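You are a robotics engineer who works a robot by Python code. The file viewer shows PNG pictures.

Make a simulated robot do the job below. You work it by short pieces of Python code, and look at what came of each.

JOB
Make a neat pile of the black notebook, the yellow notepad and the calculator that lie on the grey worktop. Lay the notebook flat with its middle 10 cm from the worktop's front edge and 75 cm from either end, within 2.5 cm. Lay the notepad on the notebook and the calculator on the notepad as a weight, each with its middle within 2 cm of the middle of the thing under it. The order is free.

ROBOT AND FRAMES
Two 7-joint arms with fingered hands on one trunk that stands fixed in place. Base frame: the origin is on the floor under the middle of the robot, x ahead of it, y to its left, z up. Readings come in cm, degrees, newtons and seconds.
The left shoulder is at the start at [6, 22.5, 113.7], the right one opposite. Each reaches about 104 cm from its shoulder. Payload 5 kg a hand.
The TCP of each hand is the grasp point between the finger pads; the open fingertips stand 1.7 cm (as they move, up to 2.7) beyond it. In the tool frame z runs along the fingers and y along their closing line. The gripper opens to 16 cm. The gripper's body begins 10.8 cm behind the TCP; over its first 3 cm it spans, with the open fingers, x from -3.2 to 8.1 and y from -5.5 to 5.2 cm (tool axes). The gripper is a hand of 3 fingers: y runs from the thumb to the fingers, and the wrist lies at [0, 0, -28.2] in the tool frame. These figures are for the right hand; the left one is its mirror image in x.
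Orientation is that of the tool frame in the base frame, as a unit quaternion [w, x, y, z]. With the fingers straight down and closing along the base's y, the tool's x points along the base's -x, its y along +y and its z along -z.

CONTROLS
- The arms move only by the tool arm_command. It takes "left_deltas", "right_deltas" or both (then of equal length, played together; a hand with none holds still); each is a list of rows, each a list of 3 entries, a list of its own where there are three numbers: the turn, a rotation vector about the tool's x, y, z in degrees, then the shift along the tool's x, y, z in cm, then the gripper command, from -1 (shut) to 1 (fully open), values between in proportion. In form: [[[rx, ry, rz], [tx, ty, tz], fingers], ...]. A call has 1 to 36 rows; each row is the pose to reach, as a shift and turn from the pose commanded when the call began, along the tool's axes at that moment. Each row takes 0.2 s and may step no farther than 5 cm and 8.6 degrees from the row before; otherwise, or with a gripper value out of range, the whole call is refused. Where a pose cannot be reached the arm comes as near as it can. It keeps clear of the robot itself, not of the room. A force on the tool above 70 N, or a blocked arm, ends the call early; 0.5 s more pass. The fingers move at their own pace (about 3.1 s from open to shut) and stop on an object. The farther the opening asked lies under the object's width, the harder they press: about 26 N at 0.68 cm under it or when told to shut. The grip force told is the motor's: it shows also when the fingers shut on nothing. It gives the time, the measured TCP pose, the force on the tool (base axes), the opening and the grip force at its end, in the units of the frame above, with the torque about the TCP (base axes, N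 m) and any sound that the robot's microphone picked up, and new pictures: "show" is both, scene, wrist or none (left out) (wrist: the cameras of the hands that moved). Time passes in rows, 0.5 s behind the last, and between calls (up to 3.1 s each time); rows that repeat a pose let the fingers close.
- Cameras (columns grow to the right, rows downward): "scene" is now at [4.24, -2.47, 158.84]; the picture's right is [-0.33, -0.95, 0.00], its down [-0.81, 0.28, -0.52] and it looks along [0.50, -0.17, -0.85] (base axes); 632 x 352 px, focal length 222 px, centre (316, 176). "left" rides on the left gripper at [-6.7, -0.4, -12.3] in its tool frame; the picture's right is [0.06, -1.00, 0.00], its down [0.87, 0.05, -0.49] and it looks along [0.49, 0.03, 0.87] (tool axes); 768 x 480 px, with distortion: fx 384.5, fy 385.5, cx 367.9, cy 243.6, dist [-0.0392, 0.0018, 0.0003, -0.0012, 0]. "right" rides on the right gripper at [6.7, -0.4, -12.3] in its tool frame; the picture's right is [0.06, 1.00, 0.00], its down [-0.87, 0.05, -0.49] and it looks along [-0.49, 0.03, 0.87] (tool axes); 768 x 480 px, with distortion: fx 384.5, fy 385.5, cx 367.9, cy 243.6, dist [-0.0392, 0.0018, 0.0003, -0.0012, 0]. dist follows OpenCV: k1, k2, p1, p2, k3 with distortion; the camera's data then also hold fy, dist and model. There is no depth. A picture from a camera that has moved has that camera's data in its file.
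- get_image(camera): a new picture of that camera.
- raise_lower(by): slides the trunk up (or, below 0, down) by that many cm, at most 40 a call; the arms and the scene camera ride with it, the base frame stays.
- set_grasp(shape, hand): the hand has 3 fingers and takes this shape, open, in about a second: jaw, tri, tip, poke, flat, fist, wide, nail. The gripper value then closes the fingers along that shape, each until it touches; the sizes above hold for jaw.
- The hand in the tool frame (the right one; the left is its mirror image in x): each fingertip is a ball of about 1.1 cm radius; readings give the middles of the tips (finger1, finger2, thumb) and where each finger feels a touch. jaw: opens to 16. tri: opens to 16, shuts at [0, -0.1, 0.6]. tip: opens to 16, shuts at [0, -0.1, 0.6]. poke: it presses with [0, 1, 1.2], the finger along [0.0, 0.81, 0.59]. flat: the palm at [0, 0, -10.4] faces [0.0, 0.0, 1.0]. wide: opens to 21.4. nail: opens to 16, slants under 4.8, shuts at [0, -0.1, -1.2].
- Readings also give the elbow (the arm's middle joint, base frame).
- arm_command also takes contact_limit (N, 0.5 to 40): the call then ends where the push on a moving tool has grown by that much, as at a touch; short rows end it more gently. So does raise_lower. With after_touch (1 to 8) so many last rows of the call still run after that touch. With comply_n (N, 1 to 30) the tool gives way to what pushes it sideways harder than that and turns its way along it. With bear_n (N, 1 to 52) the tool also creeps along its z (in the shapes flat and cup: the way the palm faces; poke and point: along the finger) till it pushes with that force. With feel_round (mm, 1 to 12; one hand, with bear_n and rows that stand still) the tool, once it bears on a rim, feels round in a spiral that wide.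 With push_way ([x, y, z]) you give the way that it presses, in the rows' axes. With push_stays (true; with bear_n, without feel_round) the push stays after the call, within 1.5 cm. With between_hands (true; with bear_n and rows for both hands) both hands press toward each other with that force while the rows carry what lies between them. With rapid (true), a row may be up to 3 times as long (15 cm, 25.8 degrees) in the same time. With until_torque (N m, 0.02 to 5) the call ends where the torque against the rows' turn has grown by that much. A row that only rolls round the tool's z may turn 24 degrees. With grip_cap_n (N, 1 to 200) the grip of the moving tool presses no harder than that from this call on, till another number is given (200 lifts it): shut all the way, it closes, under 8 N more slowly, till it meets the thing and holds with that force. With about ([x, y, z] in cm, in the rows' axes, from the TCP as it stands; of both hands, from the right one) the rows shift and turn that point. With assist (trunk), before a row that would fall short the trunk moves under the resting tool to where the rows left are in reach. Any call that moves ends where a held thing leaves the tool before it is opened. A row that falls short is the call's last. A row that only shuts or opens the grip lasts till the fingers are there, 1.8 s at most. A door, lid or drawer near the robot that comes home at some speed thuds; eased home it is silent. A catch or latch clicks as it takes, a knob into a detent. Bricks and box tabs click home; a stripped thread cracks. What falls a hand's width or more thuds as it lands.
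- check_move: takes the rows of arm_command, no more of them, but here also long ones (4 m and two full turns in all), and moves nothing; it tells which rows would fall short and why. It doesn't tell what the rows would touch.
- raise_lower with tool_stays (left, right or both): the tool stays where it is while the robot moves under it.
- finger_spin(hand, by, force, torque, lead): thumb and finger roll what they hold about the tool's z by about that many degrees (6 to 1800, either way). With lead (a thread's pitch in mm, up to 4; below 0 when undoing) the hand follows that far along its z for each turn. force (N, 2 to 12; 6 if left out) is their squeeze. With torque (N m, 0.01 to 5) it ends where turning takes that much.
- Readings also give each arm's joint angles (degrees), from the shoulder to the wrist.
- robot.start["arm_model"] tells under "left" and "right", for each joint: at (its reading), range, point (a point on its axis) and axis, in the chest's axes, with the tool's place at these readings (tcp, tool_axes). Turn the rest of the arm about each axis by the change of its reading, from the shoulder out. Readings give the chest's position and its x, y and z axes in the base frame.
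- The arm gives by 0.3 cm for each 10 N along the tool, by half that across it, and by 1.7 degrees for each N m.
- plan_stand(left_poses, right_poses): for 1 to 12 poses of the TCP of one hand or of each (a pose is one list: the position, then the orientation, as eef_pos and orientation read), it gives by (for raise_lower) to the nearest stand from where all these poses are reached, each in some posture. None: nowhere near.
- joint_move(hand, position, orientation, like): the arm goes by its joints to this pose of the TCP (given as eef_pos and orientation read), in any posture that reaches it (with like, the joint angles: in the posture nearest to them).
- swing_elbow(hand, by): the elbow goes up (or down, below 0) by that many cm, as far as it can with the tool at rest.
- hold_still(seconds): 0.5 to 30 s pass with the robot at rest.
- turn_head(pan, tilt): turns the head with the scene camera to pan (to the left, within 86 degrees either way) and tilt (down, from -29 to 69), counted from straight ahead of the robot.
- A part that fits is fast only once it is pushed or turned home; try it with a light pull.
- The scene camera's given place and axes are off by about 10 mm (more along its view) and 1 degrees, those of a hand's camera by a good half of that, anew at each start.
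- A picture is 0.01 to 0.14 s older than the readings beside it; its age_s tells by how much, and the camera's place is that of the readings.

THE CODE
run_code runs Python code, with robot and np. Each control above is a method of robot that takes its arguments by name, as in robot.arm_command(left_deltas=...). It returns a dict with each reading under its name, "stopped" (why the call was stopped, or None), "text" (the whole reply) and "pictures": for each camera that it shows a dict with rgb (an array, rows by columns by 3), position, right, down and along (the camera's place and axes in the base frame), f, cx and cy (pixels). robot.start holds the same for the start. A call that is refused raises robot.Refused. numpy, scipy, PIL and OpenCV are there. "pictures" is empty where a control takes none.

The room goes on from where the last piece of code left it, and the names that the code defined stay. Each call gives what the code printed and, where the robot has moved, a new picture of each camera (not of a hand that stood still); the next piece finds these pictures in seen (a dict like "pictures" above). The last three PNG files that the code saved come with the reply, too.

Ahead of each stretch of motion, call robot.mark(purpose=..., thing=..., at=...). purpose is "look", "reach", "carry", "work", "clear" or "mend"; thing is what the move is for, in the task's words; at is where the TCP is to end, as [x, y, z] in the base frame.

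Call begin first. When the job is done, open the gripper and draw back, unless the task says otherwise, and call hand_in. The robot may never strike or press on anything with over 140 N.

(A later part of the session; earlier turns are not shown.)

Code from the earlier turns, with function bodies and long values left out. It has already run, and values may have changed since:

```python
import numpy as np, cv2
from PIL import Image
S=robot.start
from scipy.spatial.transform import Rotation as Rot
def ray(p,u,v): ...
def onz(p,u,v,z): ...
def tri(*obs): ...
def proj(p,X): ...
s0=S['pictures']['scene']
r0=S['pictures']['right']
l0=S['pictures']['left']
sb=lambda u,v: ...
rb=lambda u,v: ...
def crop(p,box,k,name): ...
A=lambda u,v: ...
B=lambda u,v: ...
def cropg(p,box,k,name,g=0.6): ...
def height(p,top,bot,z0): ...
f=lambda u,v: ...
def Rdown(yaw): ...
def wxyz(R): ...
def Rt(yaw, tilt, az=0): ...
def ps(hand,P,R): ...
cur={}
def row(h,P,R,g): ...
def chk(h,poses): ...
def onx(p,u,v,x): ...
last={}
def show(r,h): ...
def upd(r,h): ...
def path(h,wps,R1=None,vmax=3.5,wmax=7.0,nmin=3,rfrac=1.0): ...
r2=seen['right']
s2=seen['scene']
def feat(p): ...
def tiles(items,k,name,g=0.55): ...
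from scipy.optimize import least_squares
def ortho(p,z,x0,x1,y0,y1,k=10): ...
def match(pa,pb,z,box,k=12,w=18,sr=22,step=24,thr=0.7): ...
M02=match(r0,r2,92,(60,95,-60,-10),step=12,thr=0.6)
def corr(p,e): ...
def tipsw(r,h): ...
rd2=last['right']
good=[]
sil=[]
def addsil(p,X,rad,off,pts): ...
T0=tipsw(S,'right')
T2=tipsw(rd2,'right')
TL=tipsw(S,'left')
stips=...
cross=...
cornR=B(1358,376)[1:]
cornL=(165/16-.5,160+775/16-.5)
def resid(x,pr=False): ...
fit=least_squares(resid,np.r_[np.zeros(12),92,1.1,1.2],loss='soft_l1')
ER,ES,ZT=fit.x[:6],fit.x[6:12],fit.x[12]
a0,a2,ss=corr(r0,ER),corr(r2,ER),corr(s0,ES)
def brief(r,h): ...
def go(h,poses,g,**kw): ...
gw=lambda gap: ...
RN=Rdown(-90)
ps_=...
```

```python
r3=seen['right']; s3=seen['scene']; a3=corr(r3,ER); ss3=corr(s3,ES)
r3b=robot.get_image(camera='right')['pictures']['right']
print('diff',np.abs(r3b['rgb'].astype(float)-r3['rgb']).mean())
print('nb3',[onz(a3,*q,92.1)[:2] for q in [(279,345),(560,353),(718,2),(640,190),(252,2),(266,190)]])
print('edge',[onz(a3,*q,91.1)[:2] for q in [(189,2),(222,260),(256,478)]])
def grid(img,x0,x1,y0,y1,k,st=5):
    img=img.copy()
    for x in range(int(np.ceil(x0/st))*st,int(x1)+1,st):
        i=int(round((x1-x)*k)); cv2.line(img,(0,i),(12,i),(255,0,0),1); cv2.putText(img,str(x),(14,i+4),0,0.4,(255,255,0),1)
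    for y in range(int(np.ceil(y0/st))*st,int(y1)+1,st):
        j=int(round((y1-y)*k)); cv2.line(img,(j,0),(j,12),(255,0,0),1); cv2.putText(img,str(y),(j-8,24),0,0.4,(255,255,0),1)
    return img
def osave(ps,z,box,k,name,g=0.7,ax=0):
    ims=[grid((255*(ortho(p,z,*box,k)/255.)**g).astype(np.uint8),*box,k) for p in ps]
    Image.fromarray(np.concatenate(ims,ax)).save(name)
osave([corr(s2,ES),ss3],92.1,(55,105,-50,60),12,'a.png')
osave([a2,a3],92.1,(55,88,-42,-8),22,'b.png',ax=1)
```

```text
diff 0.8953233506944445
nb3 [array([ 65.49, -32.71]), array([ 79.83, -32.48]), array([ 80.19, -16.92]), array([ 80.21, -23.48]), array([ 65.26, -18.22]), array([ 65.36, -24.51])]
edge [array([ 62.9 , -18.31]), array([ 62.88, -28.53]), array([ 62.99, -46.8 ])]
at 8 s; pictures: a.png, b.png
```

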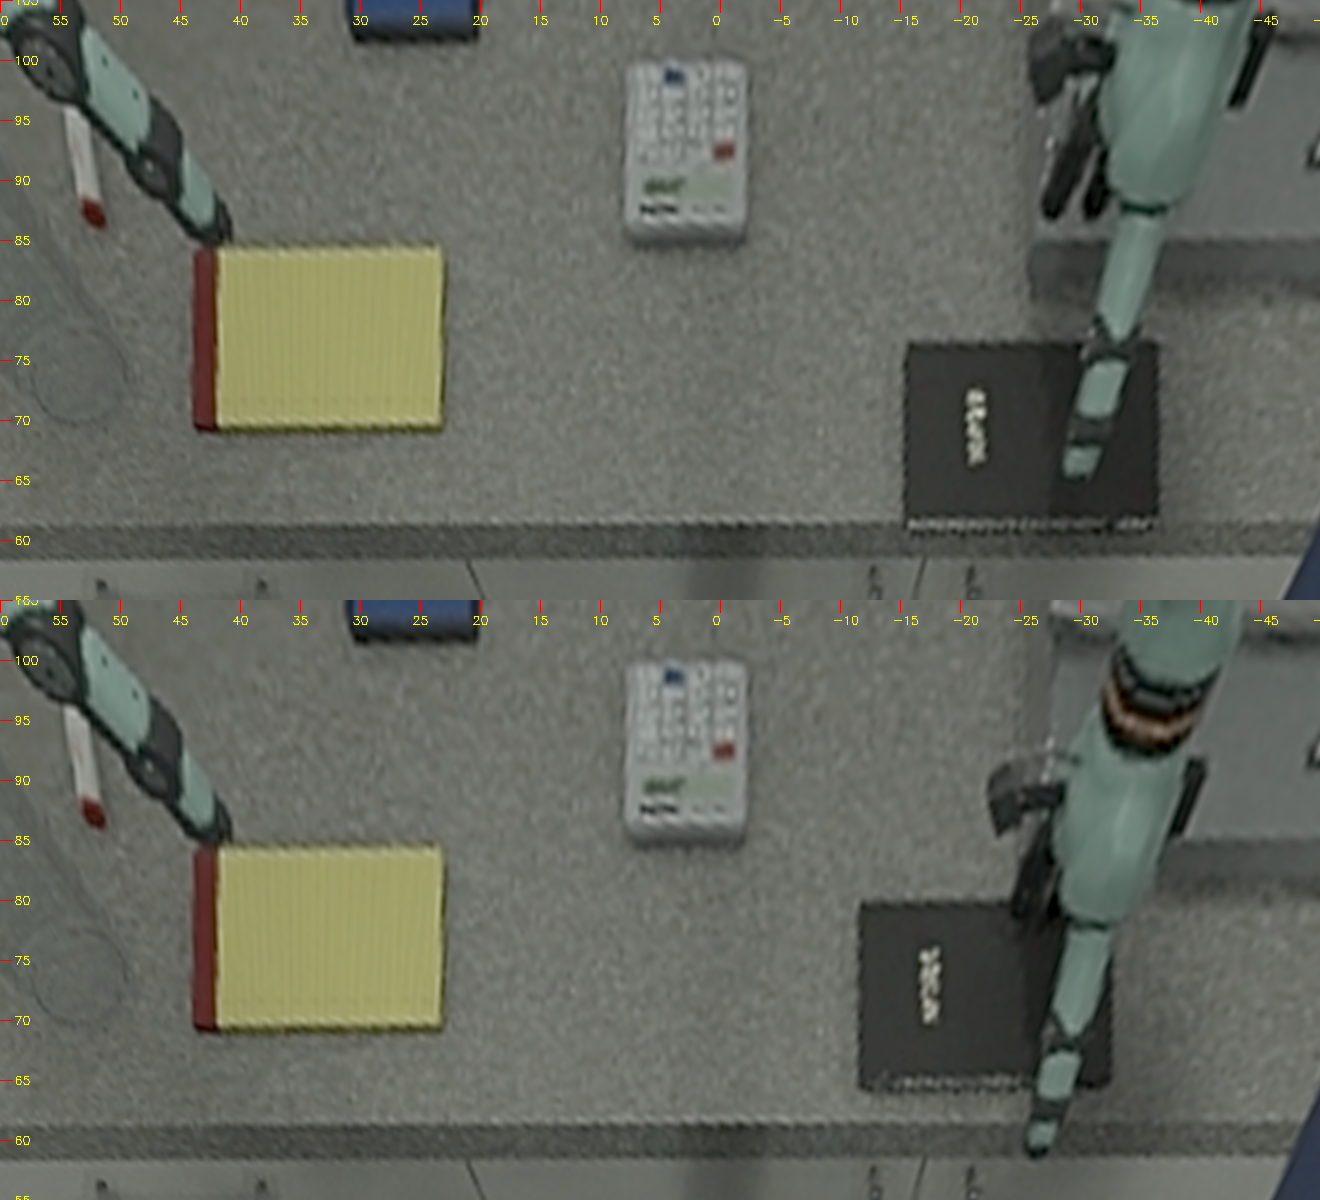

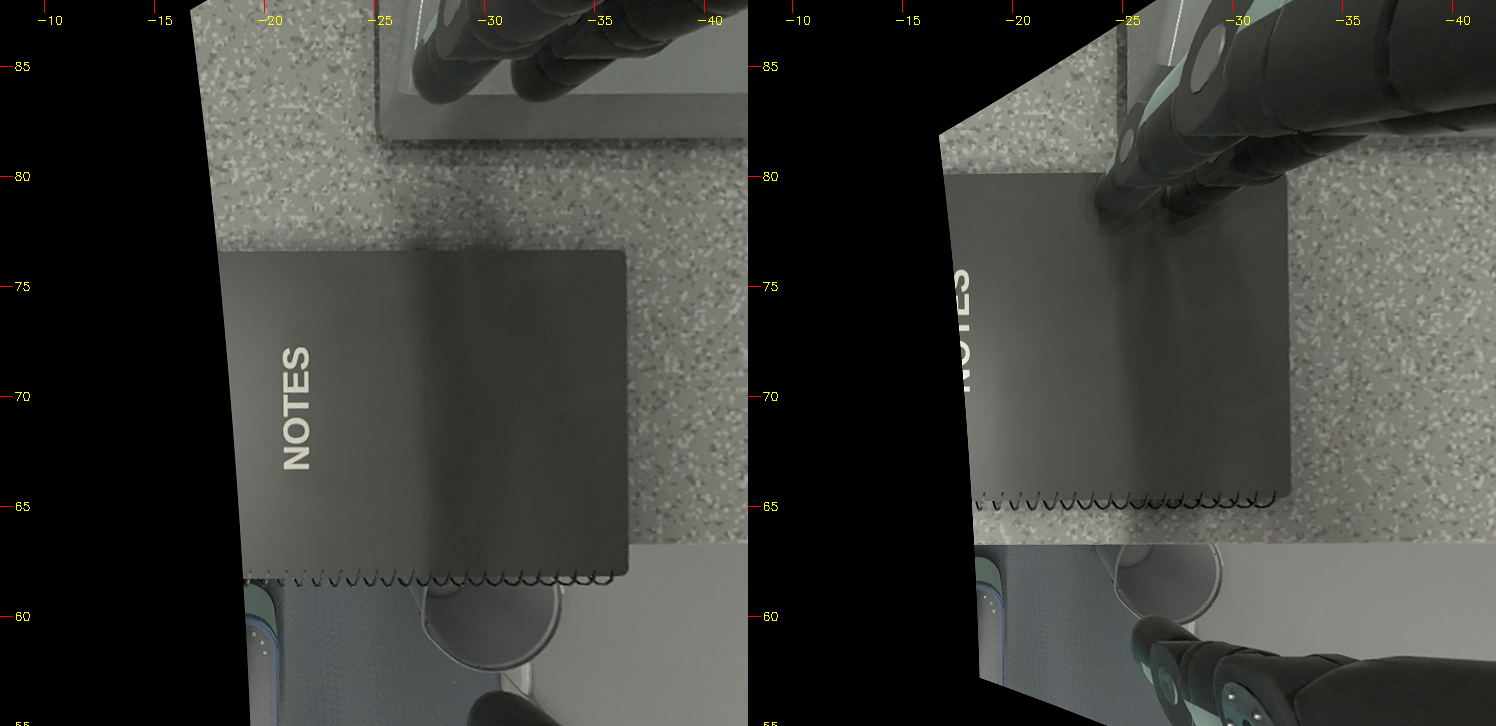

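```python
robot.mark(purpose='mend',thing='black notebook',at=[72.55,-21.4,94.3])
r=go('right',[(np.array(p),RN) for p in ([69.25,-26.0,94.4],[69.8,-25.2,95.0],[70.9,-23.7,95.1],[72.0,-22.2,94.9],[72.55,-21.4,94.4])],gw(16.9),show='both')
r4=r['pictures']['right'];a4=corr(r4,ER)
osave([a4],92.1,(55,88,-38,-8),25,'b.png',ax=1)
```

```text
stopped None | t 9.8
   right_eef_pos: [72.33, -21.52, 94.18]
   right_orientation: [-0.004, 0.708, 0.706, -0.001]
   right_contact_force: [-0.8, 1.1, 0.0]
   right_torque: [-0.03, 0.0, 0.02]
   right_finger_gap: 16.69
   right_gripper_force: 0.1
   right_shape: wide
   right_fingertips: [[1.49, 9.43, 0.47], [-1.51, 9.54, 0.38], [0.01, -9.66, 0.22]]
   right_joint angles: [-7.3, 51.9, -7.4, 67.7, -36.6, 74.1, -10.4]
   right_elbow: [39.73, -26.41, 135.55]
   right joints allow a turn about the tool's z of: [270.0, -170.0]
   chest position: [-0.04, -0.04, 113.64]
at 10 s; pictures: scene, right, b.png
```

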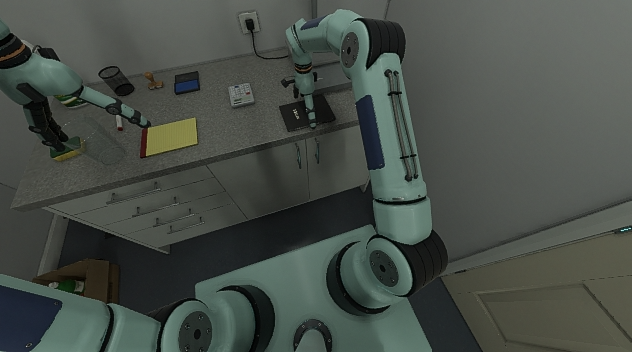

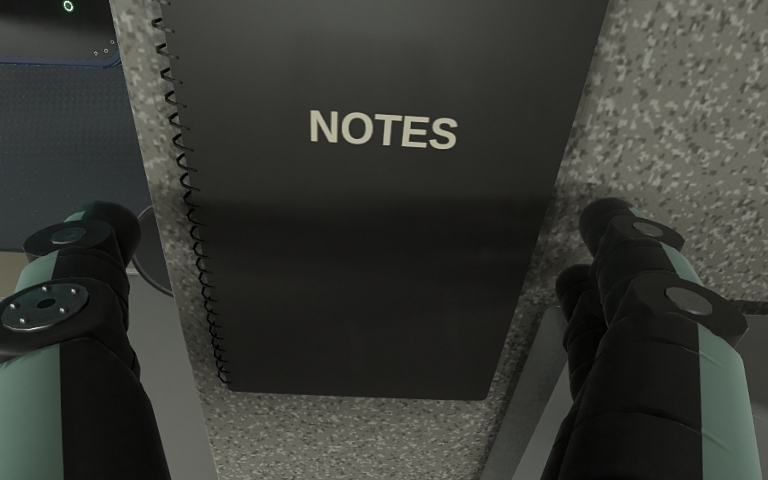

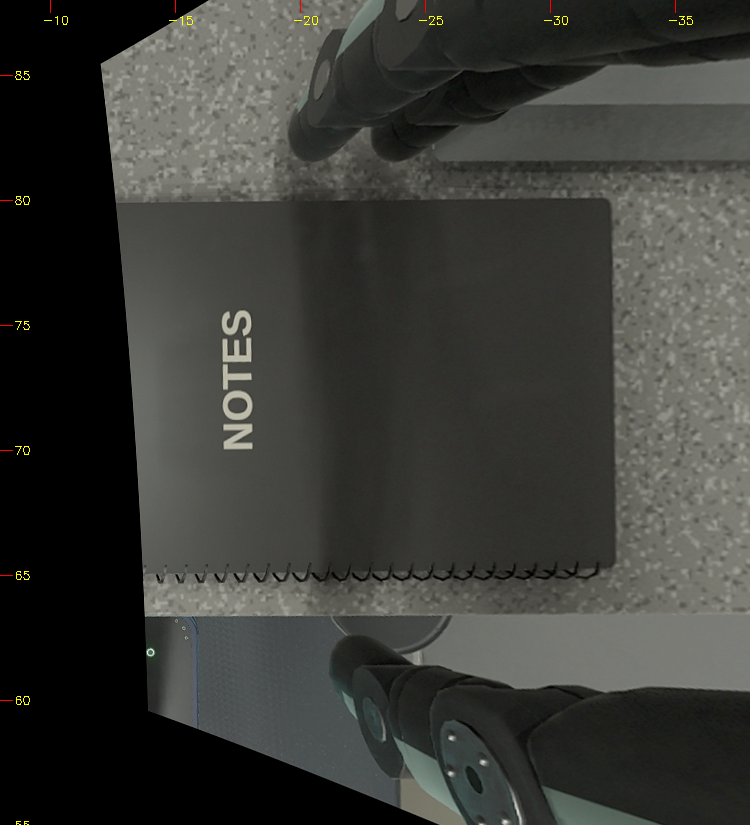

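```python
robot.mark(purpose='reach',thing='black notebook',at=[72.5,-21.5,92.7])
r=go('right',[(np.array([72.5,-21.5,z]),RN) for z in (93.7,93.3,93.0,92.8,92.65,92.5,92.35,92.2,92.05)],gw(16.9),contact_limit=3,show='wrist')
print(tipsw(r,'right'))
```

```text
stopped stopped in row 9 (right hand): the force on the tool changed by as much as was asked; the commanded pose now lies on the row's line, as far along as the tool got | t 12.4
   right_eef_pos: [72.71, -21.37, 92.29]
   right_orientation: [0.003, 0.708, 0.707, 0.001]
   right_contact_force: [1.6, 0.1, 1.7]
   right_torque: [-0.01, -0.01, 0.01]
   right_finger_gap: 16.89
   right_gripper_force: 0.0
   right_shape: wide
   right_fingertips: [[1.49, 9.43, 0.47], [-1.51, 9.54, 0.38], [0.01, -9.66, 0.22]]
   right_touch: [[1.49, 9.51, 1.39], -, [-0.05, -9.68, 1.31]]
   right_joint angles: [-6.8, 53.2, -7.4, 68.2, -36.0, 71.0, -8.9]
   right_elbow: [40.39, -26.27, 134.45]
   right joints allow a turn about the tool's z of: [270.0, -170.0]
   chest position: [-0.03, -0.04, 113.64]
   stopped in row 9 (right hand): the force on the tool changed by as much as was asked; the commanded pose now lies on the row's line, as far along as the tool got
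[array([ 82.14, -19.89,  91.87]), array([ 82.25, -22.89,  91.97]), array([ 63.05, -21.35,  92.02])]
at 12 s; pictures: scene, right
```

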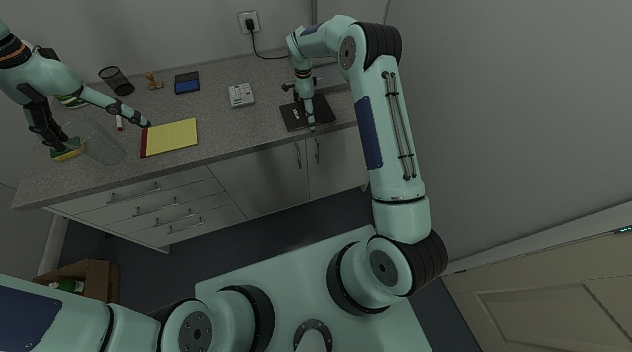

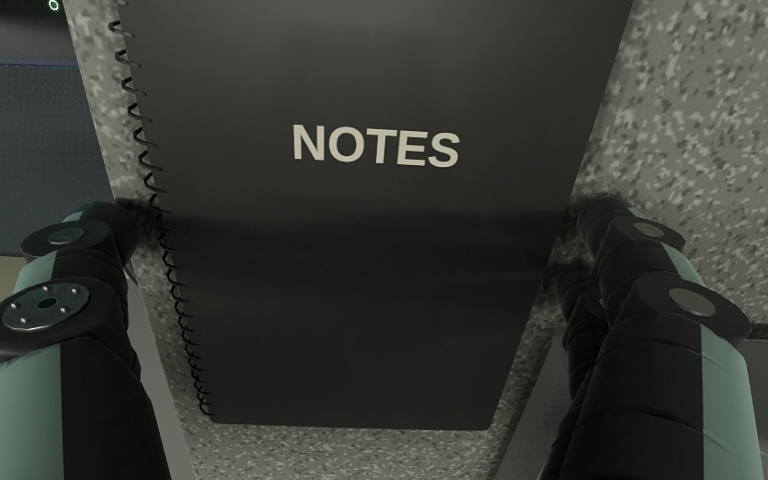

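```python
ZT=90.95
robot.mark(purpose='reach',thing='black notebook',at=[72.65,-21.4,92.6])
r=go('right',[(np.array([72.65,-21.4,z]),RN) for z in (92.45,92.58,92.6,92.6,92.6,92.6)],gw(13.5),grip_cap_n=18,show='wrist')
print(tipsw(r,'right'))
```

```text
stopped None | t 14.0
   right_eef_pos: [72.47, -21.39, 92.74]
   right_orientation: [-0.001, 0.708, 0.707, -0.001]
   right_contact_force: [-1.0, -0.3, 1.2]
   right_mean force: [-0.24, 0.82, 1.26]
   right_torque: [0.02, 0.09, 0.02]
   right_finger_gap: 15.02
   right_gripper_force: 18.4
   right_shape: wide
   right_fingertips: [[1.42, 8.46, 0.68], [-1.49, 8.53, 0.55], [0.02, -8.66, 0.51]]
   right_touch: [[1.48, 7.74, 0.62], [-1.53, 7.7, 0.6], [0.06, -7.78, 0.39]]
   right_joint angles: [-6.8, 53.0, -7.4, 68.2, -36.1, 71.7, -9.4]
   right_elbow: [40.32, -26.51, 135.03]
   right joints allow a turn about the tool's z of: [270.0, -170.0]
   chest position: [-0.04, -0.04, 113.64]
[array([ 80.93, -19.98,  92.04]), array([ 81.  , -22.89,  92.17]), array([ 63.81, -21.36,  92.25])]
at 14 s; pictures: scene, right
```

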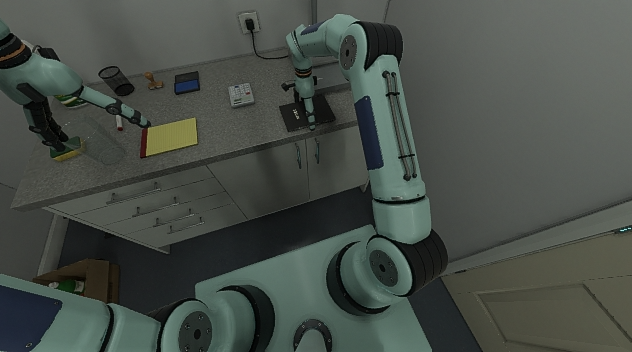

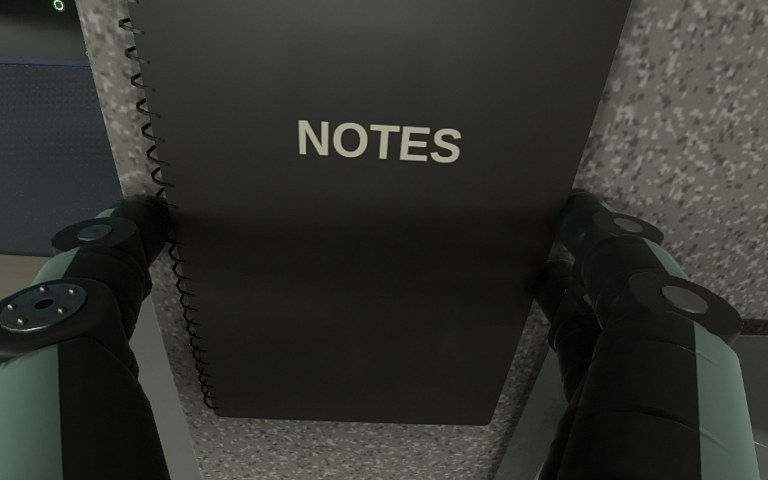

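```python
r5=seen['right'];a5=corr(r5,ER)
print([onz(a5,*q,92.25)[:2] for q in [(217,417),(491,425),(630,2),(135,2)]])
robot.mark(purpose='carry',thing='black notebook',at=[72.8,9.95,92.7])
P0=cur['right'][0]
ps_=[(P0+[0,0,0.4],RN),(P0+[0,0.1,1.2],RN)]
cur_save=cur['right']; cur['right']=[P0+[0,0.1,1.2],RN]
ps_+=path('right',[[72.5,-18.5,95.6],[72.7,-6,96],[72.8,7.5,95.3],[72.8,9.95,93.7]],RN,vmax=2.8); cur['right']=cur_save
print(len(ps_), robot.check_move(right_deltas=[row('right',P,R,gw(13.5)) for P,R in ps_])['text'][:200])
r=go('right',ps_,gw(13.5),show='both')
```

```text
[array([ 65.6 , -32.28]), array([ 80.15, -32.  ]), array([ 79.79, -12.7 ]), array([ 65.5 , -13.77])]
18 every row is in reach
right fingertips at the last pose, as now bent (base frame): [[81.3, 11.4, 92.8], [81.3, 8.4, 92.9], [64.1, 9.8, 93.0]]
stopped None | t 18.0
   right_eef_pos: [72.81, 9.88, 93.53]
   right_orientation: [-0.001, 0.708, 0.707, 0.0]
   right_contact_force: [1.0, 0.1, -2.4]
   right_torque: [0.02, 0.02, 0.02]
   right_finger_gap: 15.02
   right_gripper_force: 17.8
   right_shape: wide
   right_fingertips: [[1.42, 8.46, 0.68], [-1.49, 8.53, 0.55], [-0.07, -8.7, 0.62]]
   right_touch: [[1.54, 7.67, 0.5], [-1.5, 7.7, 0.55], [-0.02, -7.74, 0.44]]
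   right_joint angles: [-28.6, 77.6, -8.1, 32.7, -38.7, 94.6, 0.6]
   right_elbow: [41.52, -6.72, 124.6]
   right joints allow a turn about the tool's z of: [180.0, -170.0]
   chest position: [-0.01, -0.04, 113.64]
at 18 s; pictures: scene, right
```

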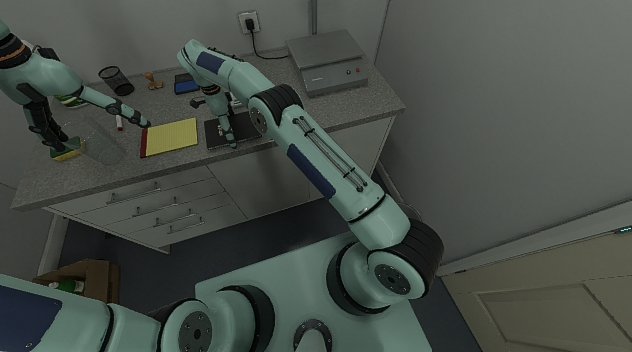

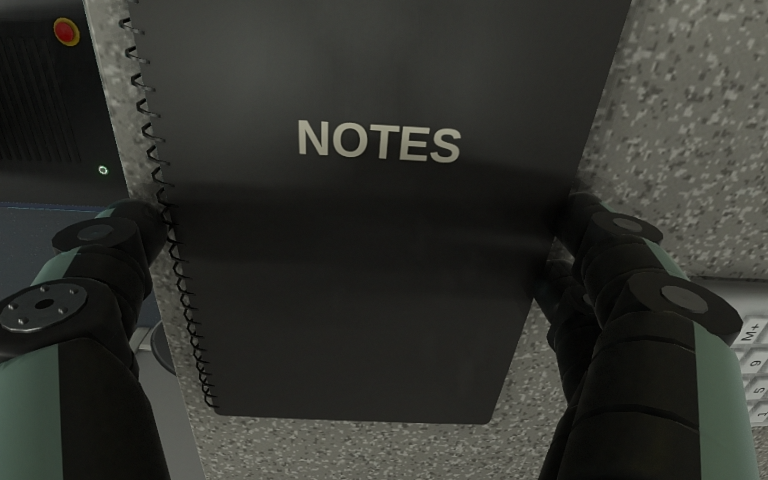

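```python
r6=seen['right'];a6=corr(r6,ER)
e=[onz(a6,*q,ZT)[:2] for q in [(85,2),(128,196),(206,478)]]
c=[onz(a6,*q,93.04)[:2] for q in [(217,416),(491,424),(630,2),(135,2)]]
print('edge',e,'nb',c)
cx=np.mean([q[0] for q in c]); ex=np.mean([q[0] for q in e]); print('middle from edge',cx-ex,'y',(c[0][1]+c[1][1])/2+10.5)
P=cur['right'][0]; dx=np.clip(10-(cx-ex),-0.4,0.4)
r=go('right',[(np.array([P[0]+dx,9.85,z]),RN) for z in (93.2,93.0,92.85,92.7,92.55,92.4,92.25)],gw(13.5),contact_limit=3,show='none')
```

```text
edge [array([62.83, 17.68]), array([62.73, 10.54]), array([ 62.94, -11.1 ])] nb [array([65.75, -0.94]), array([80.48, -0.69]), array([80.11, 18.82]), array([65.65, 17.73])]
middle from edge 10.160294259118729 y 9.685464030098043
stopped stopped in row 7 (right hand): the force on the tool changed by as much as was asked; the commanded pose now lies on the row's line, as far along as the tool got | t 19.8
   right_eef_pos: [72.68, 9.78, 92.62]
   right_orientation: [0.0, 0.708, 0.707, -0.001]
   right_contact_force: [0.9, 0.5, -1.5]
   right_torque: [-0.04, 0.01, 0.0]
   right_finger_gap: 15.12
   right_gripper_force: 17.4
   right_shape: wide
   right_fingertips: [[1.42, 8.46, 0.68], [-1.49, 8.46, 0.76], [0.01, -8.69, 0.46]]
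   right_touch: [[1.48, 7.76, 0.5], [-1.5, 7.69, 0.6], [-0.01, -7.8, 0.41]]
   right_joint angles: [-28.4, 77.3, -7.8, 34.5, -38.2, 92.6, 1.6]
   right_elbow: [41.55, -6.81, 124.73]
   right joints allow a turn about the tool's z of: [180.0, -180.0]
   chest position: [-0.02, -0.03, 113.64]
   stopped in row 7 (right hand): the force on the tool changed by as much as was asked; the commanded pose now lies on the row's line, as far along as the tool got
at 20 s; pictures: scene, right
```

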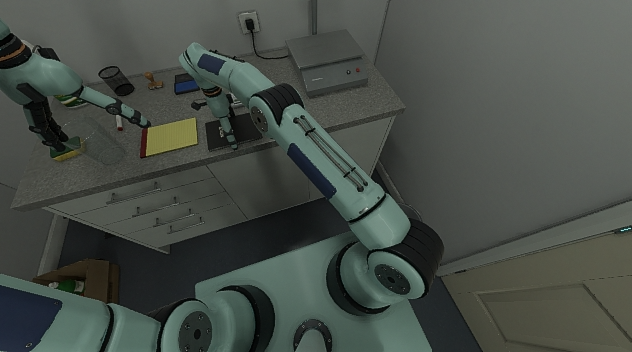

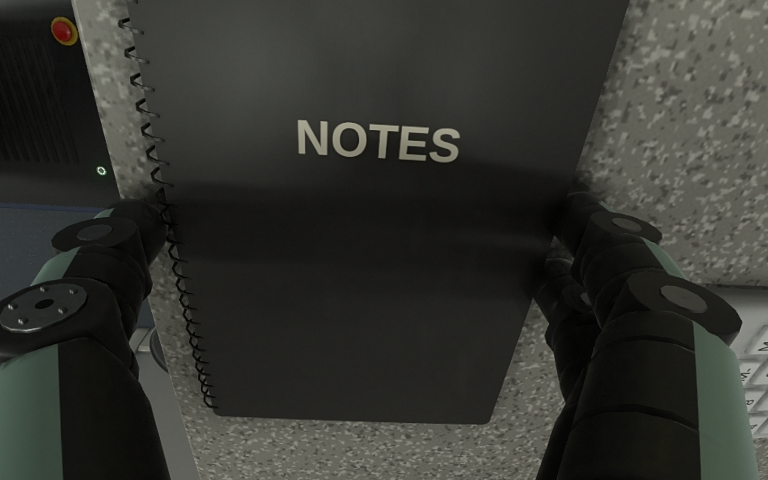

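```python
robot.mark(purpose='clear',thing='black notebook',at=[60,-22,110])
P0=cur['right'][0].copy()
ps_=[(P0+[0,0,0.03],RN)]*3+[(P0+[0,0,0.6],RN),(P0+[0,0,2.0],RN)]
cs=cur['right']; cur['right']=[P0+[0,0,2.0],RN]
ps_+=path('right',[[72.2,8,99.5],[67,-7,106.5],[60,-22,110]],RN,vmax=4.2); cur['right']=cs
r=go('right',ps_,gw(17.6),show='both')
s7=r['pictures']['scene']
osave([corr(s7,ES)],92.2,(55,105,-20,65),16,'a.png')
```

```text
stopped None | t 24.1
   right_eef_pos: [60.03, -22.04, 110.07]
   right_orientation: [0.0, 0.704, 0.71, 0.001]
   right_contact_force: [0.3, 0.7, -0.3]
   right_torque: [0.0, -0.01, 0.01]
   right_finger_gap: 17.37
   right_gripper_force: 0.1
   right_shape: wide
   right_fingertips: [[1.49, 9.8, 0.19], [-1.52, 9.75, 0.19], [0.04, -9.98, -0.02]]
   right_joint angles: [-18.2, 26.4, -12.5, 89.2, -38.6, 80.7, -10.4]
   right_elbow: [26.72, -28.82, 148.28]
   right joints allow a turn about the tool's z of: [300.0, -170.0]
   chest position: [-0.03, -0.05, 113.64]
at 24 s; pictures: scene, right, a.png
```

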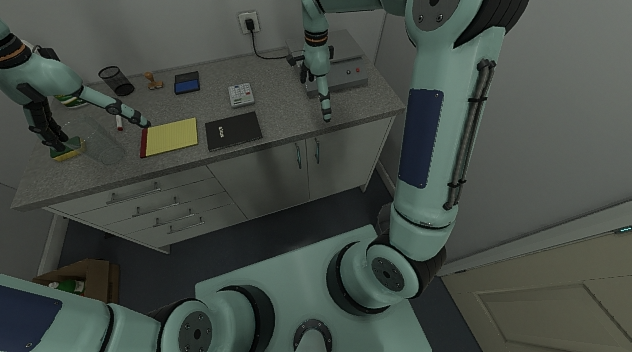

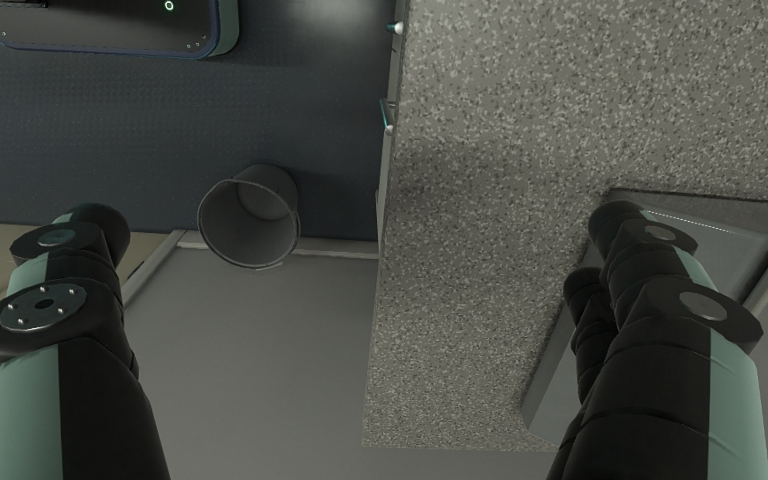

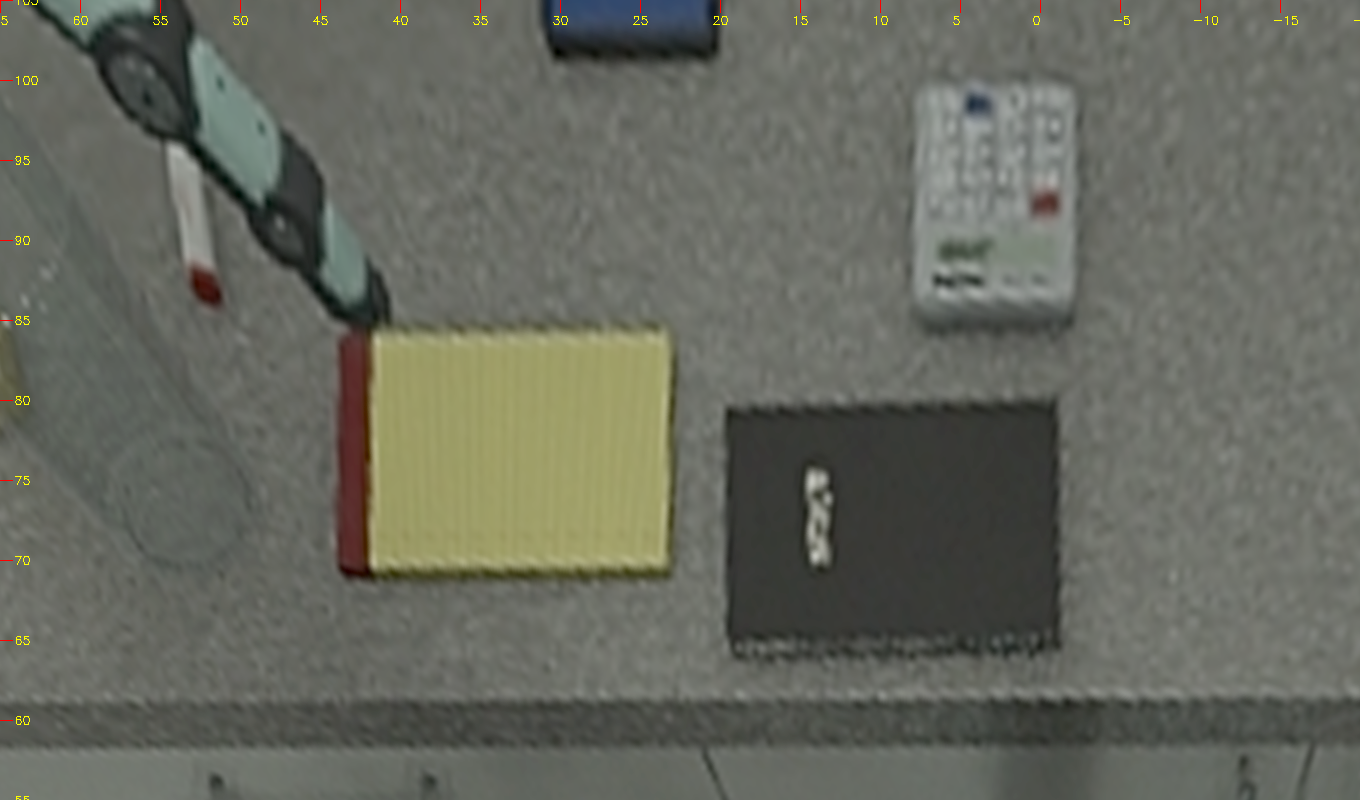

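```python
a7=corr(seen['right'],ER)
print('right end',onz(a7,362,446,ZT),onz(a7,540,452,ZT),'edge',onz(a7,405,2,ZT))
robot.mark(purpose='reach',thing='yellow notepad',at=[77.8,33.7,92.6])
r=robot.set_grasp(shape='wide',hand='left'); cur['left']=upd(r,'left')
ps_=path('left',[[69,33.5,111],[77.6,33.5,98.5]],RN,rfrac=0.8,vmax=4)
print(len(ps_),robot.check_move(left_deltas=[row('left',P,R,1) for P,R in ps_])['text'][:200])
r=go('left',ps_,gw(17.2),show='both')
```

```text
right end [ 62.98 -64.78  90.95] [ 88.48 -64.92  90.95] edge [ 62.29 -12.86  90.95]
22 every row is in reach
left fingertips at the last pose, as now bent (base frame): [[89.4, 32.0, 99.7], [89.4, 35.0, 99.7], [65.6, 33.5, 100.1]]
stopped None | t 29.8
   left_eef_pos: [77.7, 33.49, 98.35]
   left_orientation: [-0.001, 0.708, 0.707, -0.002]
   left_contact_force: [0.0, -0.6, 0.5]
   left_torque: [-0.03, 0.03, 0.03]
   left_finger_gap: 16.69
   left_gripper_force: 0.0
   left_shape: wide
   left_fingertips: [[-1.48, 9.65, 0.2], [1.58, 9.66, 0.35], [-0.01, -9.79, 0.05]]
   left_joint angles: [6.8, 59.1, 6.4, 39.4, -55.6, 97.8, -29.6]
   left_elbow: [42.43, 32.03, 128.53]
   left joints allow a turn about the tool's z of: [140.0, -210.0]
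   chest position: [-0.01, -0.05, 113.64]
at 30 s; pictures: scene, left
```

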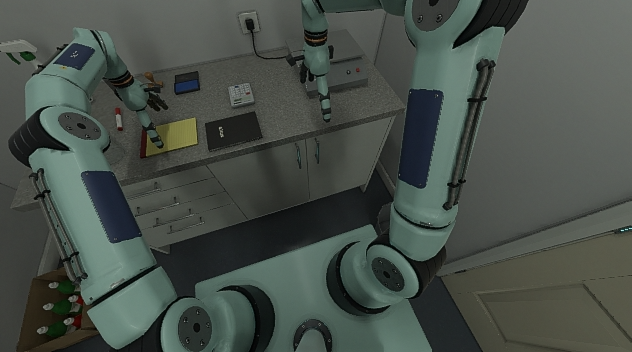

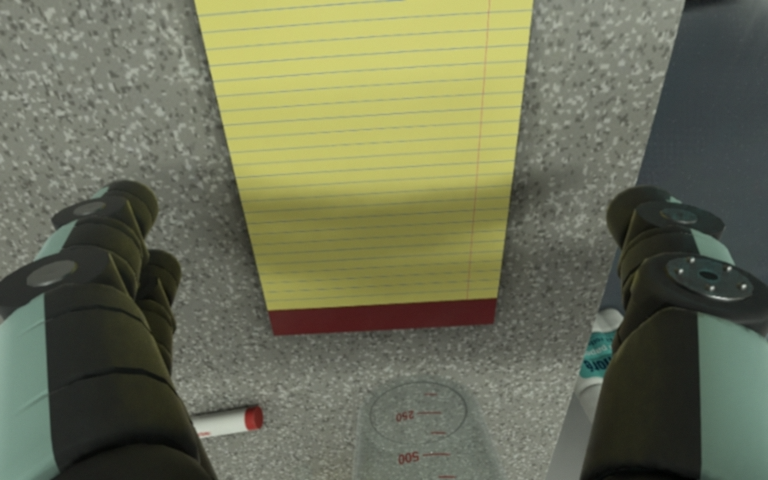

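```python
l1=seen['left']; rdl1=last['left']
tiles([(l0,(100,155),100),(l0,(125,220),100),(l0,(565,160),100),(l1,(80,160),100),(l1,(110,225),100),(l1,(585,165),100)],5,'a.png')
```

```text
at 30 s; pictures: a.png
```

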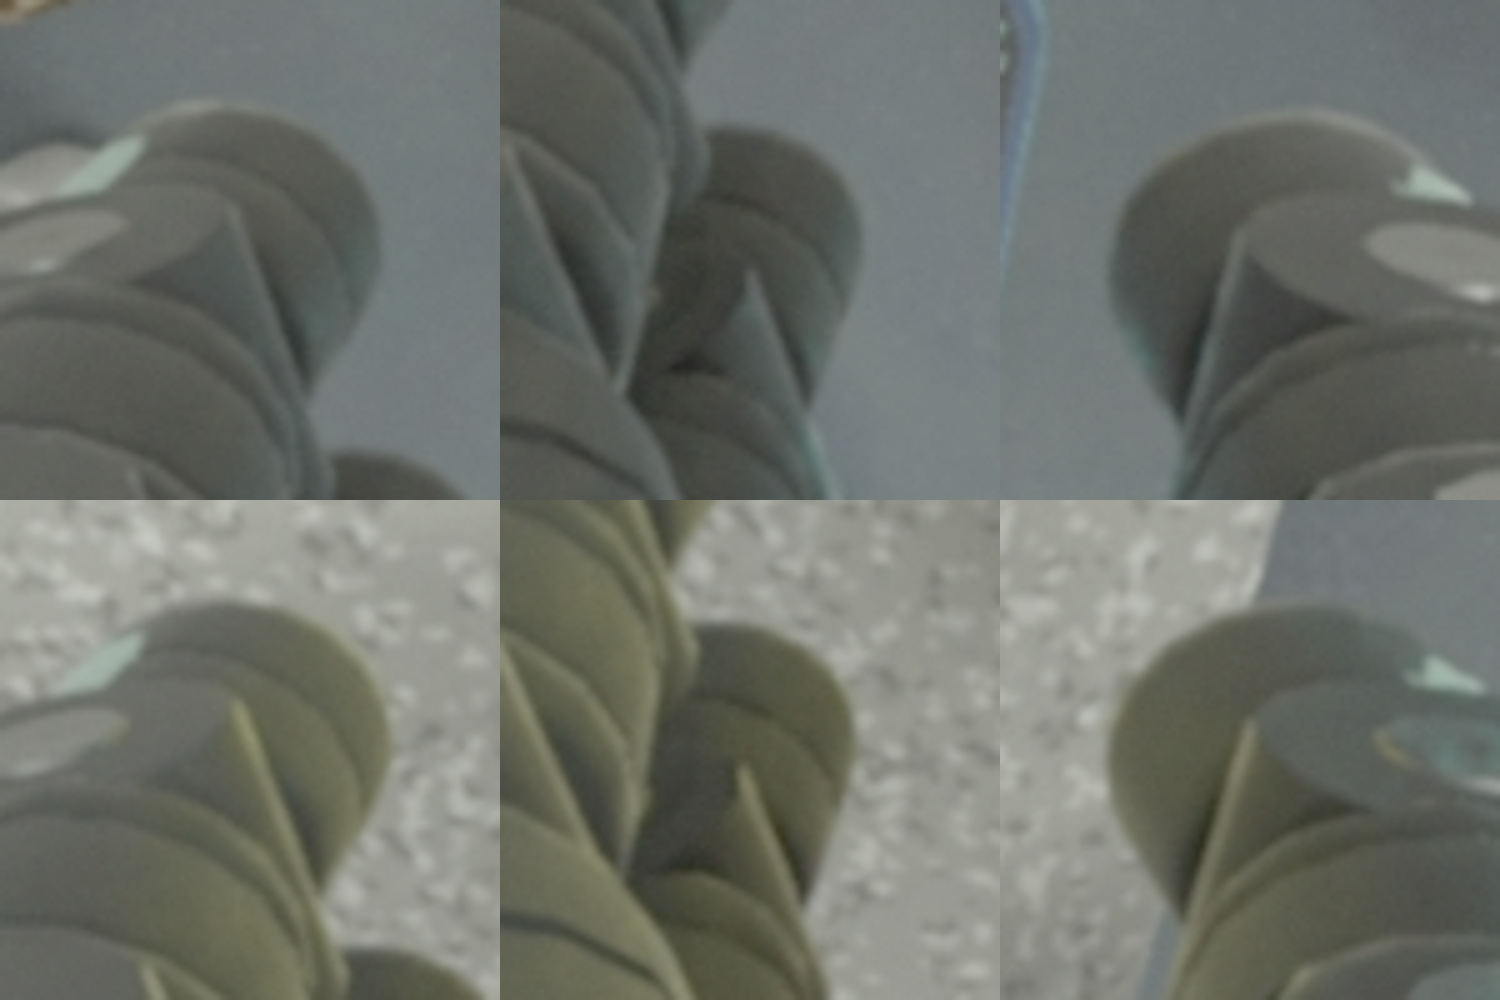

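```python
sil=[];TL1=tipsw(rdl1,'left')
addsil(l0,TL[0],0,(100,155),[(150,118),(215,102),(300,125),(360,180),(381,245)])
addsil(l0,TL[1],0,(125,220),[(230,124),(300,143),(345,185),(363,245)])
addsil(l0,TL[2],1,(565,160),[(110,270),(130,195),(200,135),(310,109),(390,135)])
addsil(l1,TL1[0],0,(80,160),[(160,118),(235,102),(310,125),(368,178),(391,245)])
addsil(l1,TL1[1],0,(110,225),[(230,122),(295,142),(338,183),(356,240)])
addsil(l1,TL1[2],1,(585,165),[(108,265),(130,190),(200,128),(300,104),(380,120)])
silL=sil
padS=[onz(ss,*A(*q)[1:],ZT+.8) for q in [(222,692),(755,572),(776,832),(202,968)]]
def residL(x,pr=False):
    b0,b1=corr(l0,x),corr(l1,x); o2=[]
    for p,X,k,u,v in silL:
        oo,d=ray(b0 if p is l0 else b1,u,v); o2.append((np.linalg.norm(np.cross(X-oo,d))-[1.15,1.17][k])/0.15)
    e=[onz(b0,*q,ZT)[0] for q in [(2,37),(100,28),(200,19),(300,9)]]+[onz(b1,*q,ZT)[0] for q in [(685,2),(640,170),(582,360),(546,478)]]
    o3=(np.array(e)-x[6])/0.25
    w=[onz(b1,273,335,ZT+.9)[0]-onz(b1,495,323,ZT+.9)[0],onz(b1,194,2,ZT+.8)[0]-onz(b1,533,2,ZT+.8)[0]]
    o4=[(w[0]-w[1])/0.15,(x[6]-62.75)/0.3,(np.mean(w)-14.8)/0.3]
    if pr: print(np.std(o2),e,w)
    return np.r_[o2,o3,o4,x[:3]/0.5,x[3:6]/0.6]
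fl=least_squares(residL,np.r_[np.zeros(6),62.7],loss='soft_l1');EL=fl.x[:6];print(fl.x);residL(fl.x,True)
b1=corr(l1,EL)
print([onz(b1,*q,ZT+.85)[:2] for q in [(273,335),(495,323),(533,2),(194,2)]])
osave([b1],ZT+.8,(58,95,20,60),22,'b.png')
```

```text
[-0.64  0.08 -0.41 -0.01  0.26  0.21 62.91]
0.7644303202445212 [np.float64(63.00088087867886), np.float64(62.83351508170867), np.float64(62.765854845619124), np.float64(62.88894833783777), np.float64(62.90808008754948), np.float64(62.92900041199765), np.float64(63.10524894129543), np.float64(63.01271590091471)] [np.float64(14.768058391796814), np.float64(14.767896583606046)]
[array([85.25, 44.33]), array([70.44, 44.38]), array([70.47, 26.21]), array([85.2 , 25.29])]
at 30 s; pictures: b.png
```

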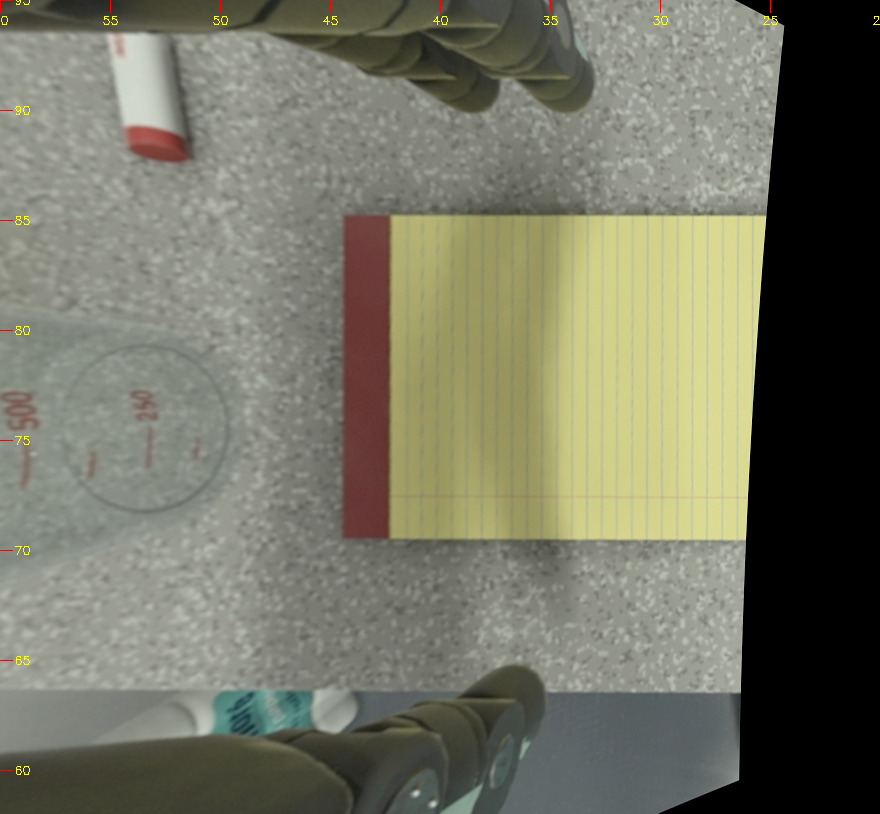

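```python
robot.mark(purpose='reach',thing='yellow notepad',at=[77.85,33.85,92.3])
ps_=[(np.array([77.75,33.6,97.4]),RN),(np.array([77.85,33.85,95.8]),RN)]+[(np.array([77.85,33.85,z]),RN) for z in (94.5,93.7,93.2,92.85,92.6,92.45,92.3,92.15,92.0,91.85)]
r=go('left',ps_,gw(17.2),contact_limit=3,show='both')
print(tipsw(r,'left'))
```

```text
stopped stopped in row 12 (left hand): the force on the tool changed by as much as was asked; the commanded pose now lies on the row's line, as far along as the tool got | t 34.0
   left_eef_pos: [77.78, 33.76, 92.34]
   left_orientation: [0.003, 0.707, 0.707, 0.0]
   left_contact_force: [-0.3, 0.8, 2.0]
   left_torque: [0.01, -0.05, -0.01]
   left_finger_gap: 17.22
   left_gripper_force: 0.0
   left_shape: wide
   left_fingertips: [[-1.48, 9.65, 0.2], [1.58, 9.66, 0.35], [-0.01, -9.79, 0.05]]
   left_touch: [[-1.47, 9.72, 1.27], [1.49, 9.71, 1.31], [-0.07, -9.76, 1.22]]
   left_joint angles: [10.0, 61.4, 9.3, 44.4, -55.0, 88.4, -23.8]
   left_elbow: [42.69, 33.43, 126.77]
   left joints allow a turn about the tool's z of: [150.0, -230.0]
   chest position: [-0.06, 0.01, 113.54]
   stopped in row 12 (left hand): the force on the tool changed by as much as was asked; the commanded pose now lies on the row's line, as far along as the tool got
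[array([87.43, 32.28, 92.19]), array([87.44, 35.34, 92.02]), array([67.99, 33.75, 92.25])]
at 34 s; pictures: scene, left
```

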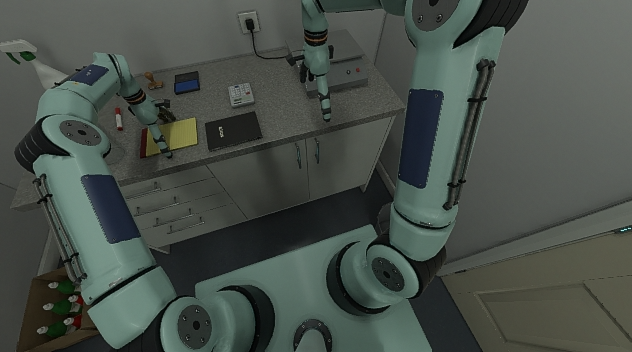

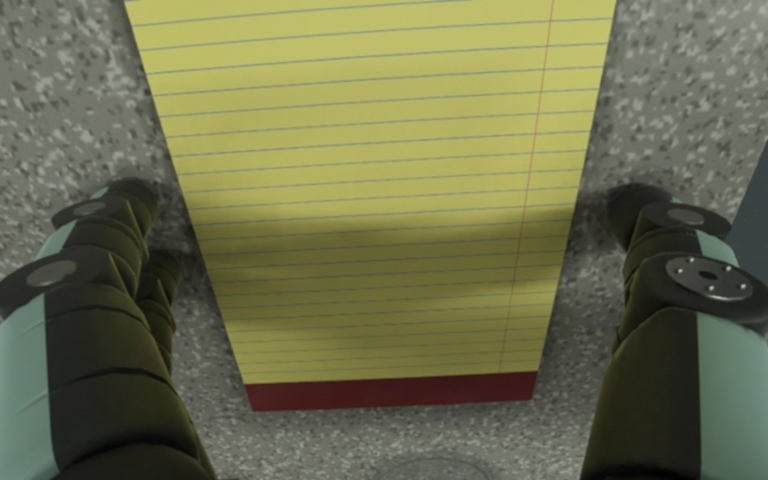

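```python
robot.mark(purpose='reach',thing='yellow notepad',at=[77.8,33.8,92.6])
P0=cur['left'][0].copy(); RL=cur['left'][1]
r=go('left',[(P0+[0.05,0,dz],RL) for dz in (0.1,0.18,0.2,0.2,0.2,0.2)],gw(13.3),grip_cap_n=15,show='wrist')
print(tipsw(r,'left'))
```

```text
stopped None | t 35.7
   left_eef_pos: [77.87, 33.73, 92.6]
   left_orientation: [0.003, 0.707, 0.708, 0.0]
   left_contact_force: [1.5, -0.2, 4.4]
   left_mean force: [0.34, 0.13, 4.06]
   left_torque: [0.01, 0.05, 0.0]
   left_finger_gap: 14.2
   left_gripper_force: 14.9
   left_shape: wide
   left_fingertips: [[-1.48, 7.95, 0.66], [1.42, 8.02, 0.72], [0.01, -8.37, 0.44]]
   left_touch: [[-1.45, 7.16, 0.93], [1.54, 7.37, 0.98], [-0.02, -7.65, 1.0]]
   left_joint angles: [9.8, 61.4, 9.1, 43.6, -55.2, 89.4, -24.4]
   left_elbow: [42.63, 33.6, 126.56]
   left joints allow a turn about the tool's z of: [150.0, -210.0]
   chest position: [-0.06, 0.0, 113.54]
[array([85.82, 32.26, 91.98]), array([85.89, 35.16, 91.91]), array([69.5 , 33.73, 92.12])]
at 36 s; pictures: scene, left
```

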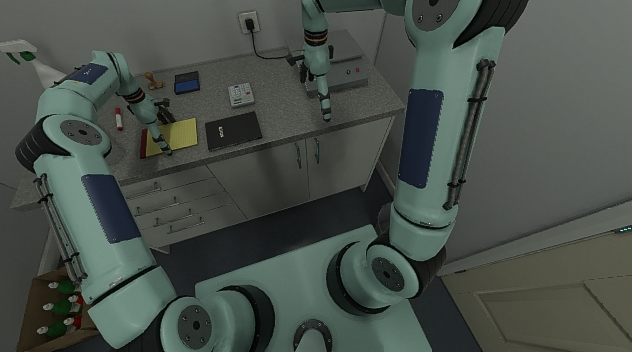

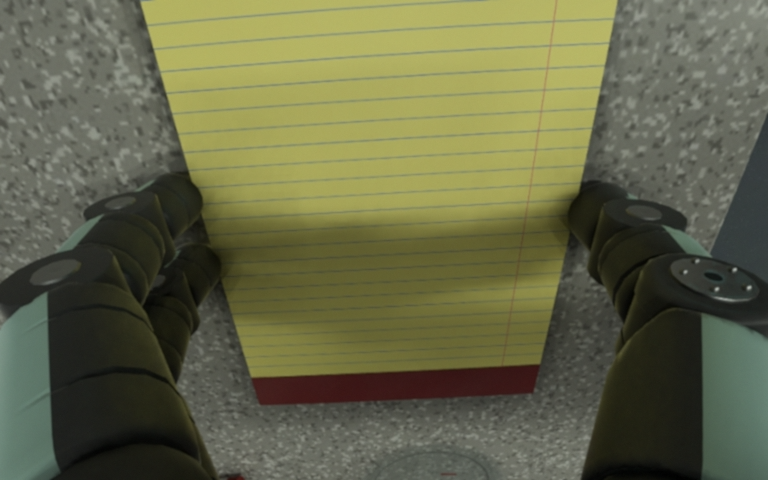

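```python
robot.mark(purpose='carry',thing='yellow notepad',at=[72.85,9.3,93.9])
P0=cur['left'][0].copy(); RP=Rot.from_euler('z',0.8,degrees=True)*RL
ps_=[(P0+[0,0,dz],RL) for dz in (0.25,0.6,1.2,2.0)]
cs=cur['left']; cur['left']=[P0+[0,0,2.0],RL]
ps_+=path('left',[[77.4,31.5,96.2],[75,20,96.6],[73.1,11,96.0],[72.85,9.3,95.0]],RP,vmax=2.3); cur['left']=cs
r=go('left',ps_,gw(13.3),show='both')
```

```text
stopped stopped in row 6 (left hand): the held thing left the tool; the commanded pose is now the measured one | t 37.3
   left_eef_pos: [77.8, 33.85, 94.17]
   left_orientation: [0.003, 0.707, 0.707, 0.0]
   left_contact_force: [-0.7, -0.6, -0.9]
   left_torque: [-0.02, 0.0, -0.01]
   left_finger_gap: 12.66
   left_gripper_force: 0.2
   left_shape: wide
   left_fingertips: [[-1.53, 7.63, 0.72], [1.44, 7.59, 0.72], [0.09, -7.71, 0.68]]
   left_joint angles: [9.2, 60.5, 8.7, 42.9, -55.2, 91.1, -25.6]
   left_elbow: [42.43, 33.22, 127.19]
   left joints allow a turn about the tool's z of: [150.0, -210.0]
   chest position: [-0.03, 0.03, 113.54]
   stopped in row 6 (left hand): the held thing left the tool; the commanded pose is now the measured one
at 37 s; pictures: scene, left
```

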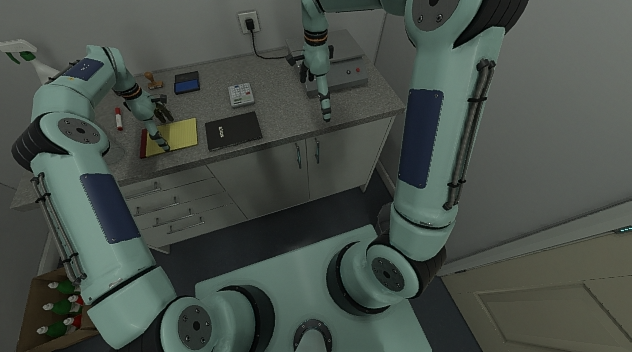

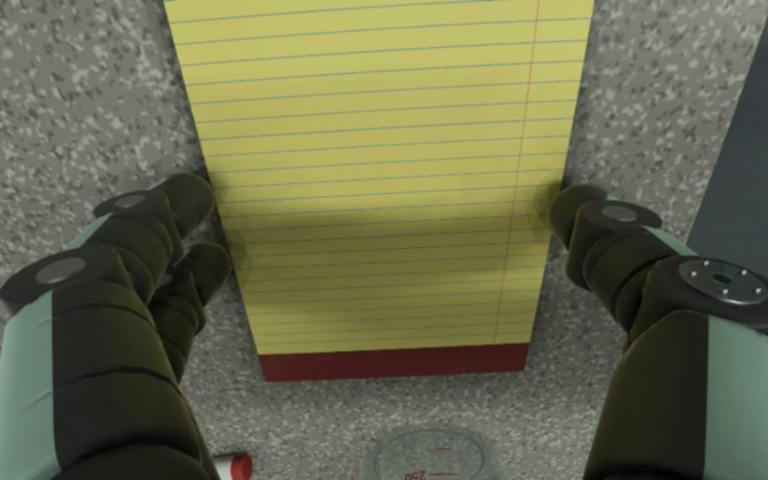

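```python
l3=seen['left'];b3=corr(l3,EL)
c=[onz(b3,*q,91.7)[:2] for q in [(265,381),(524,370),(594,2),(164,2)]];print(c)
print('edge',[onz(b3,*q,91.0)[:2] for q in [(766,28),(690,240)]])
# tilt so that the thumb (near side) is lower
RT=Rot.from_euler('y',-2.8,degrees=True)*RN
for t in ([-1.5,8.0,0.68],[0,-8.4,0.5],[-1.5,9.65,0.27],[0,-9.8,0.1]): print(RT.apply(t))
```

```text
[array([85.03, 44.32]), array([70.27, 44.43]), array([70.15, 26.69]), array([84.94, 25.78])]
edge [array([62.86, 27.71]), array([62.86, 36.9 ])]
[ 8.02 -1.5  -0.29]
[-8.37 -0.   -0.91]
[ 9.65 -1.5   0.2 ]
[-9.78 -0.   -0.58]
at 37 s; pictures: none, as the robot has not moved
```

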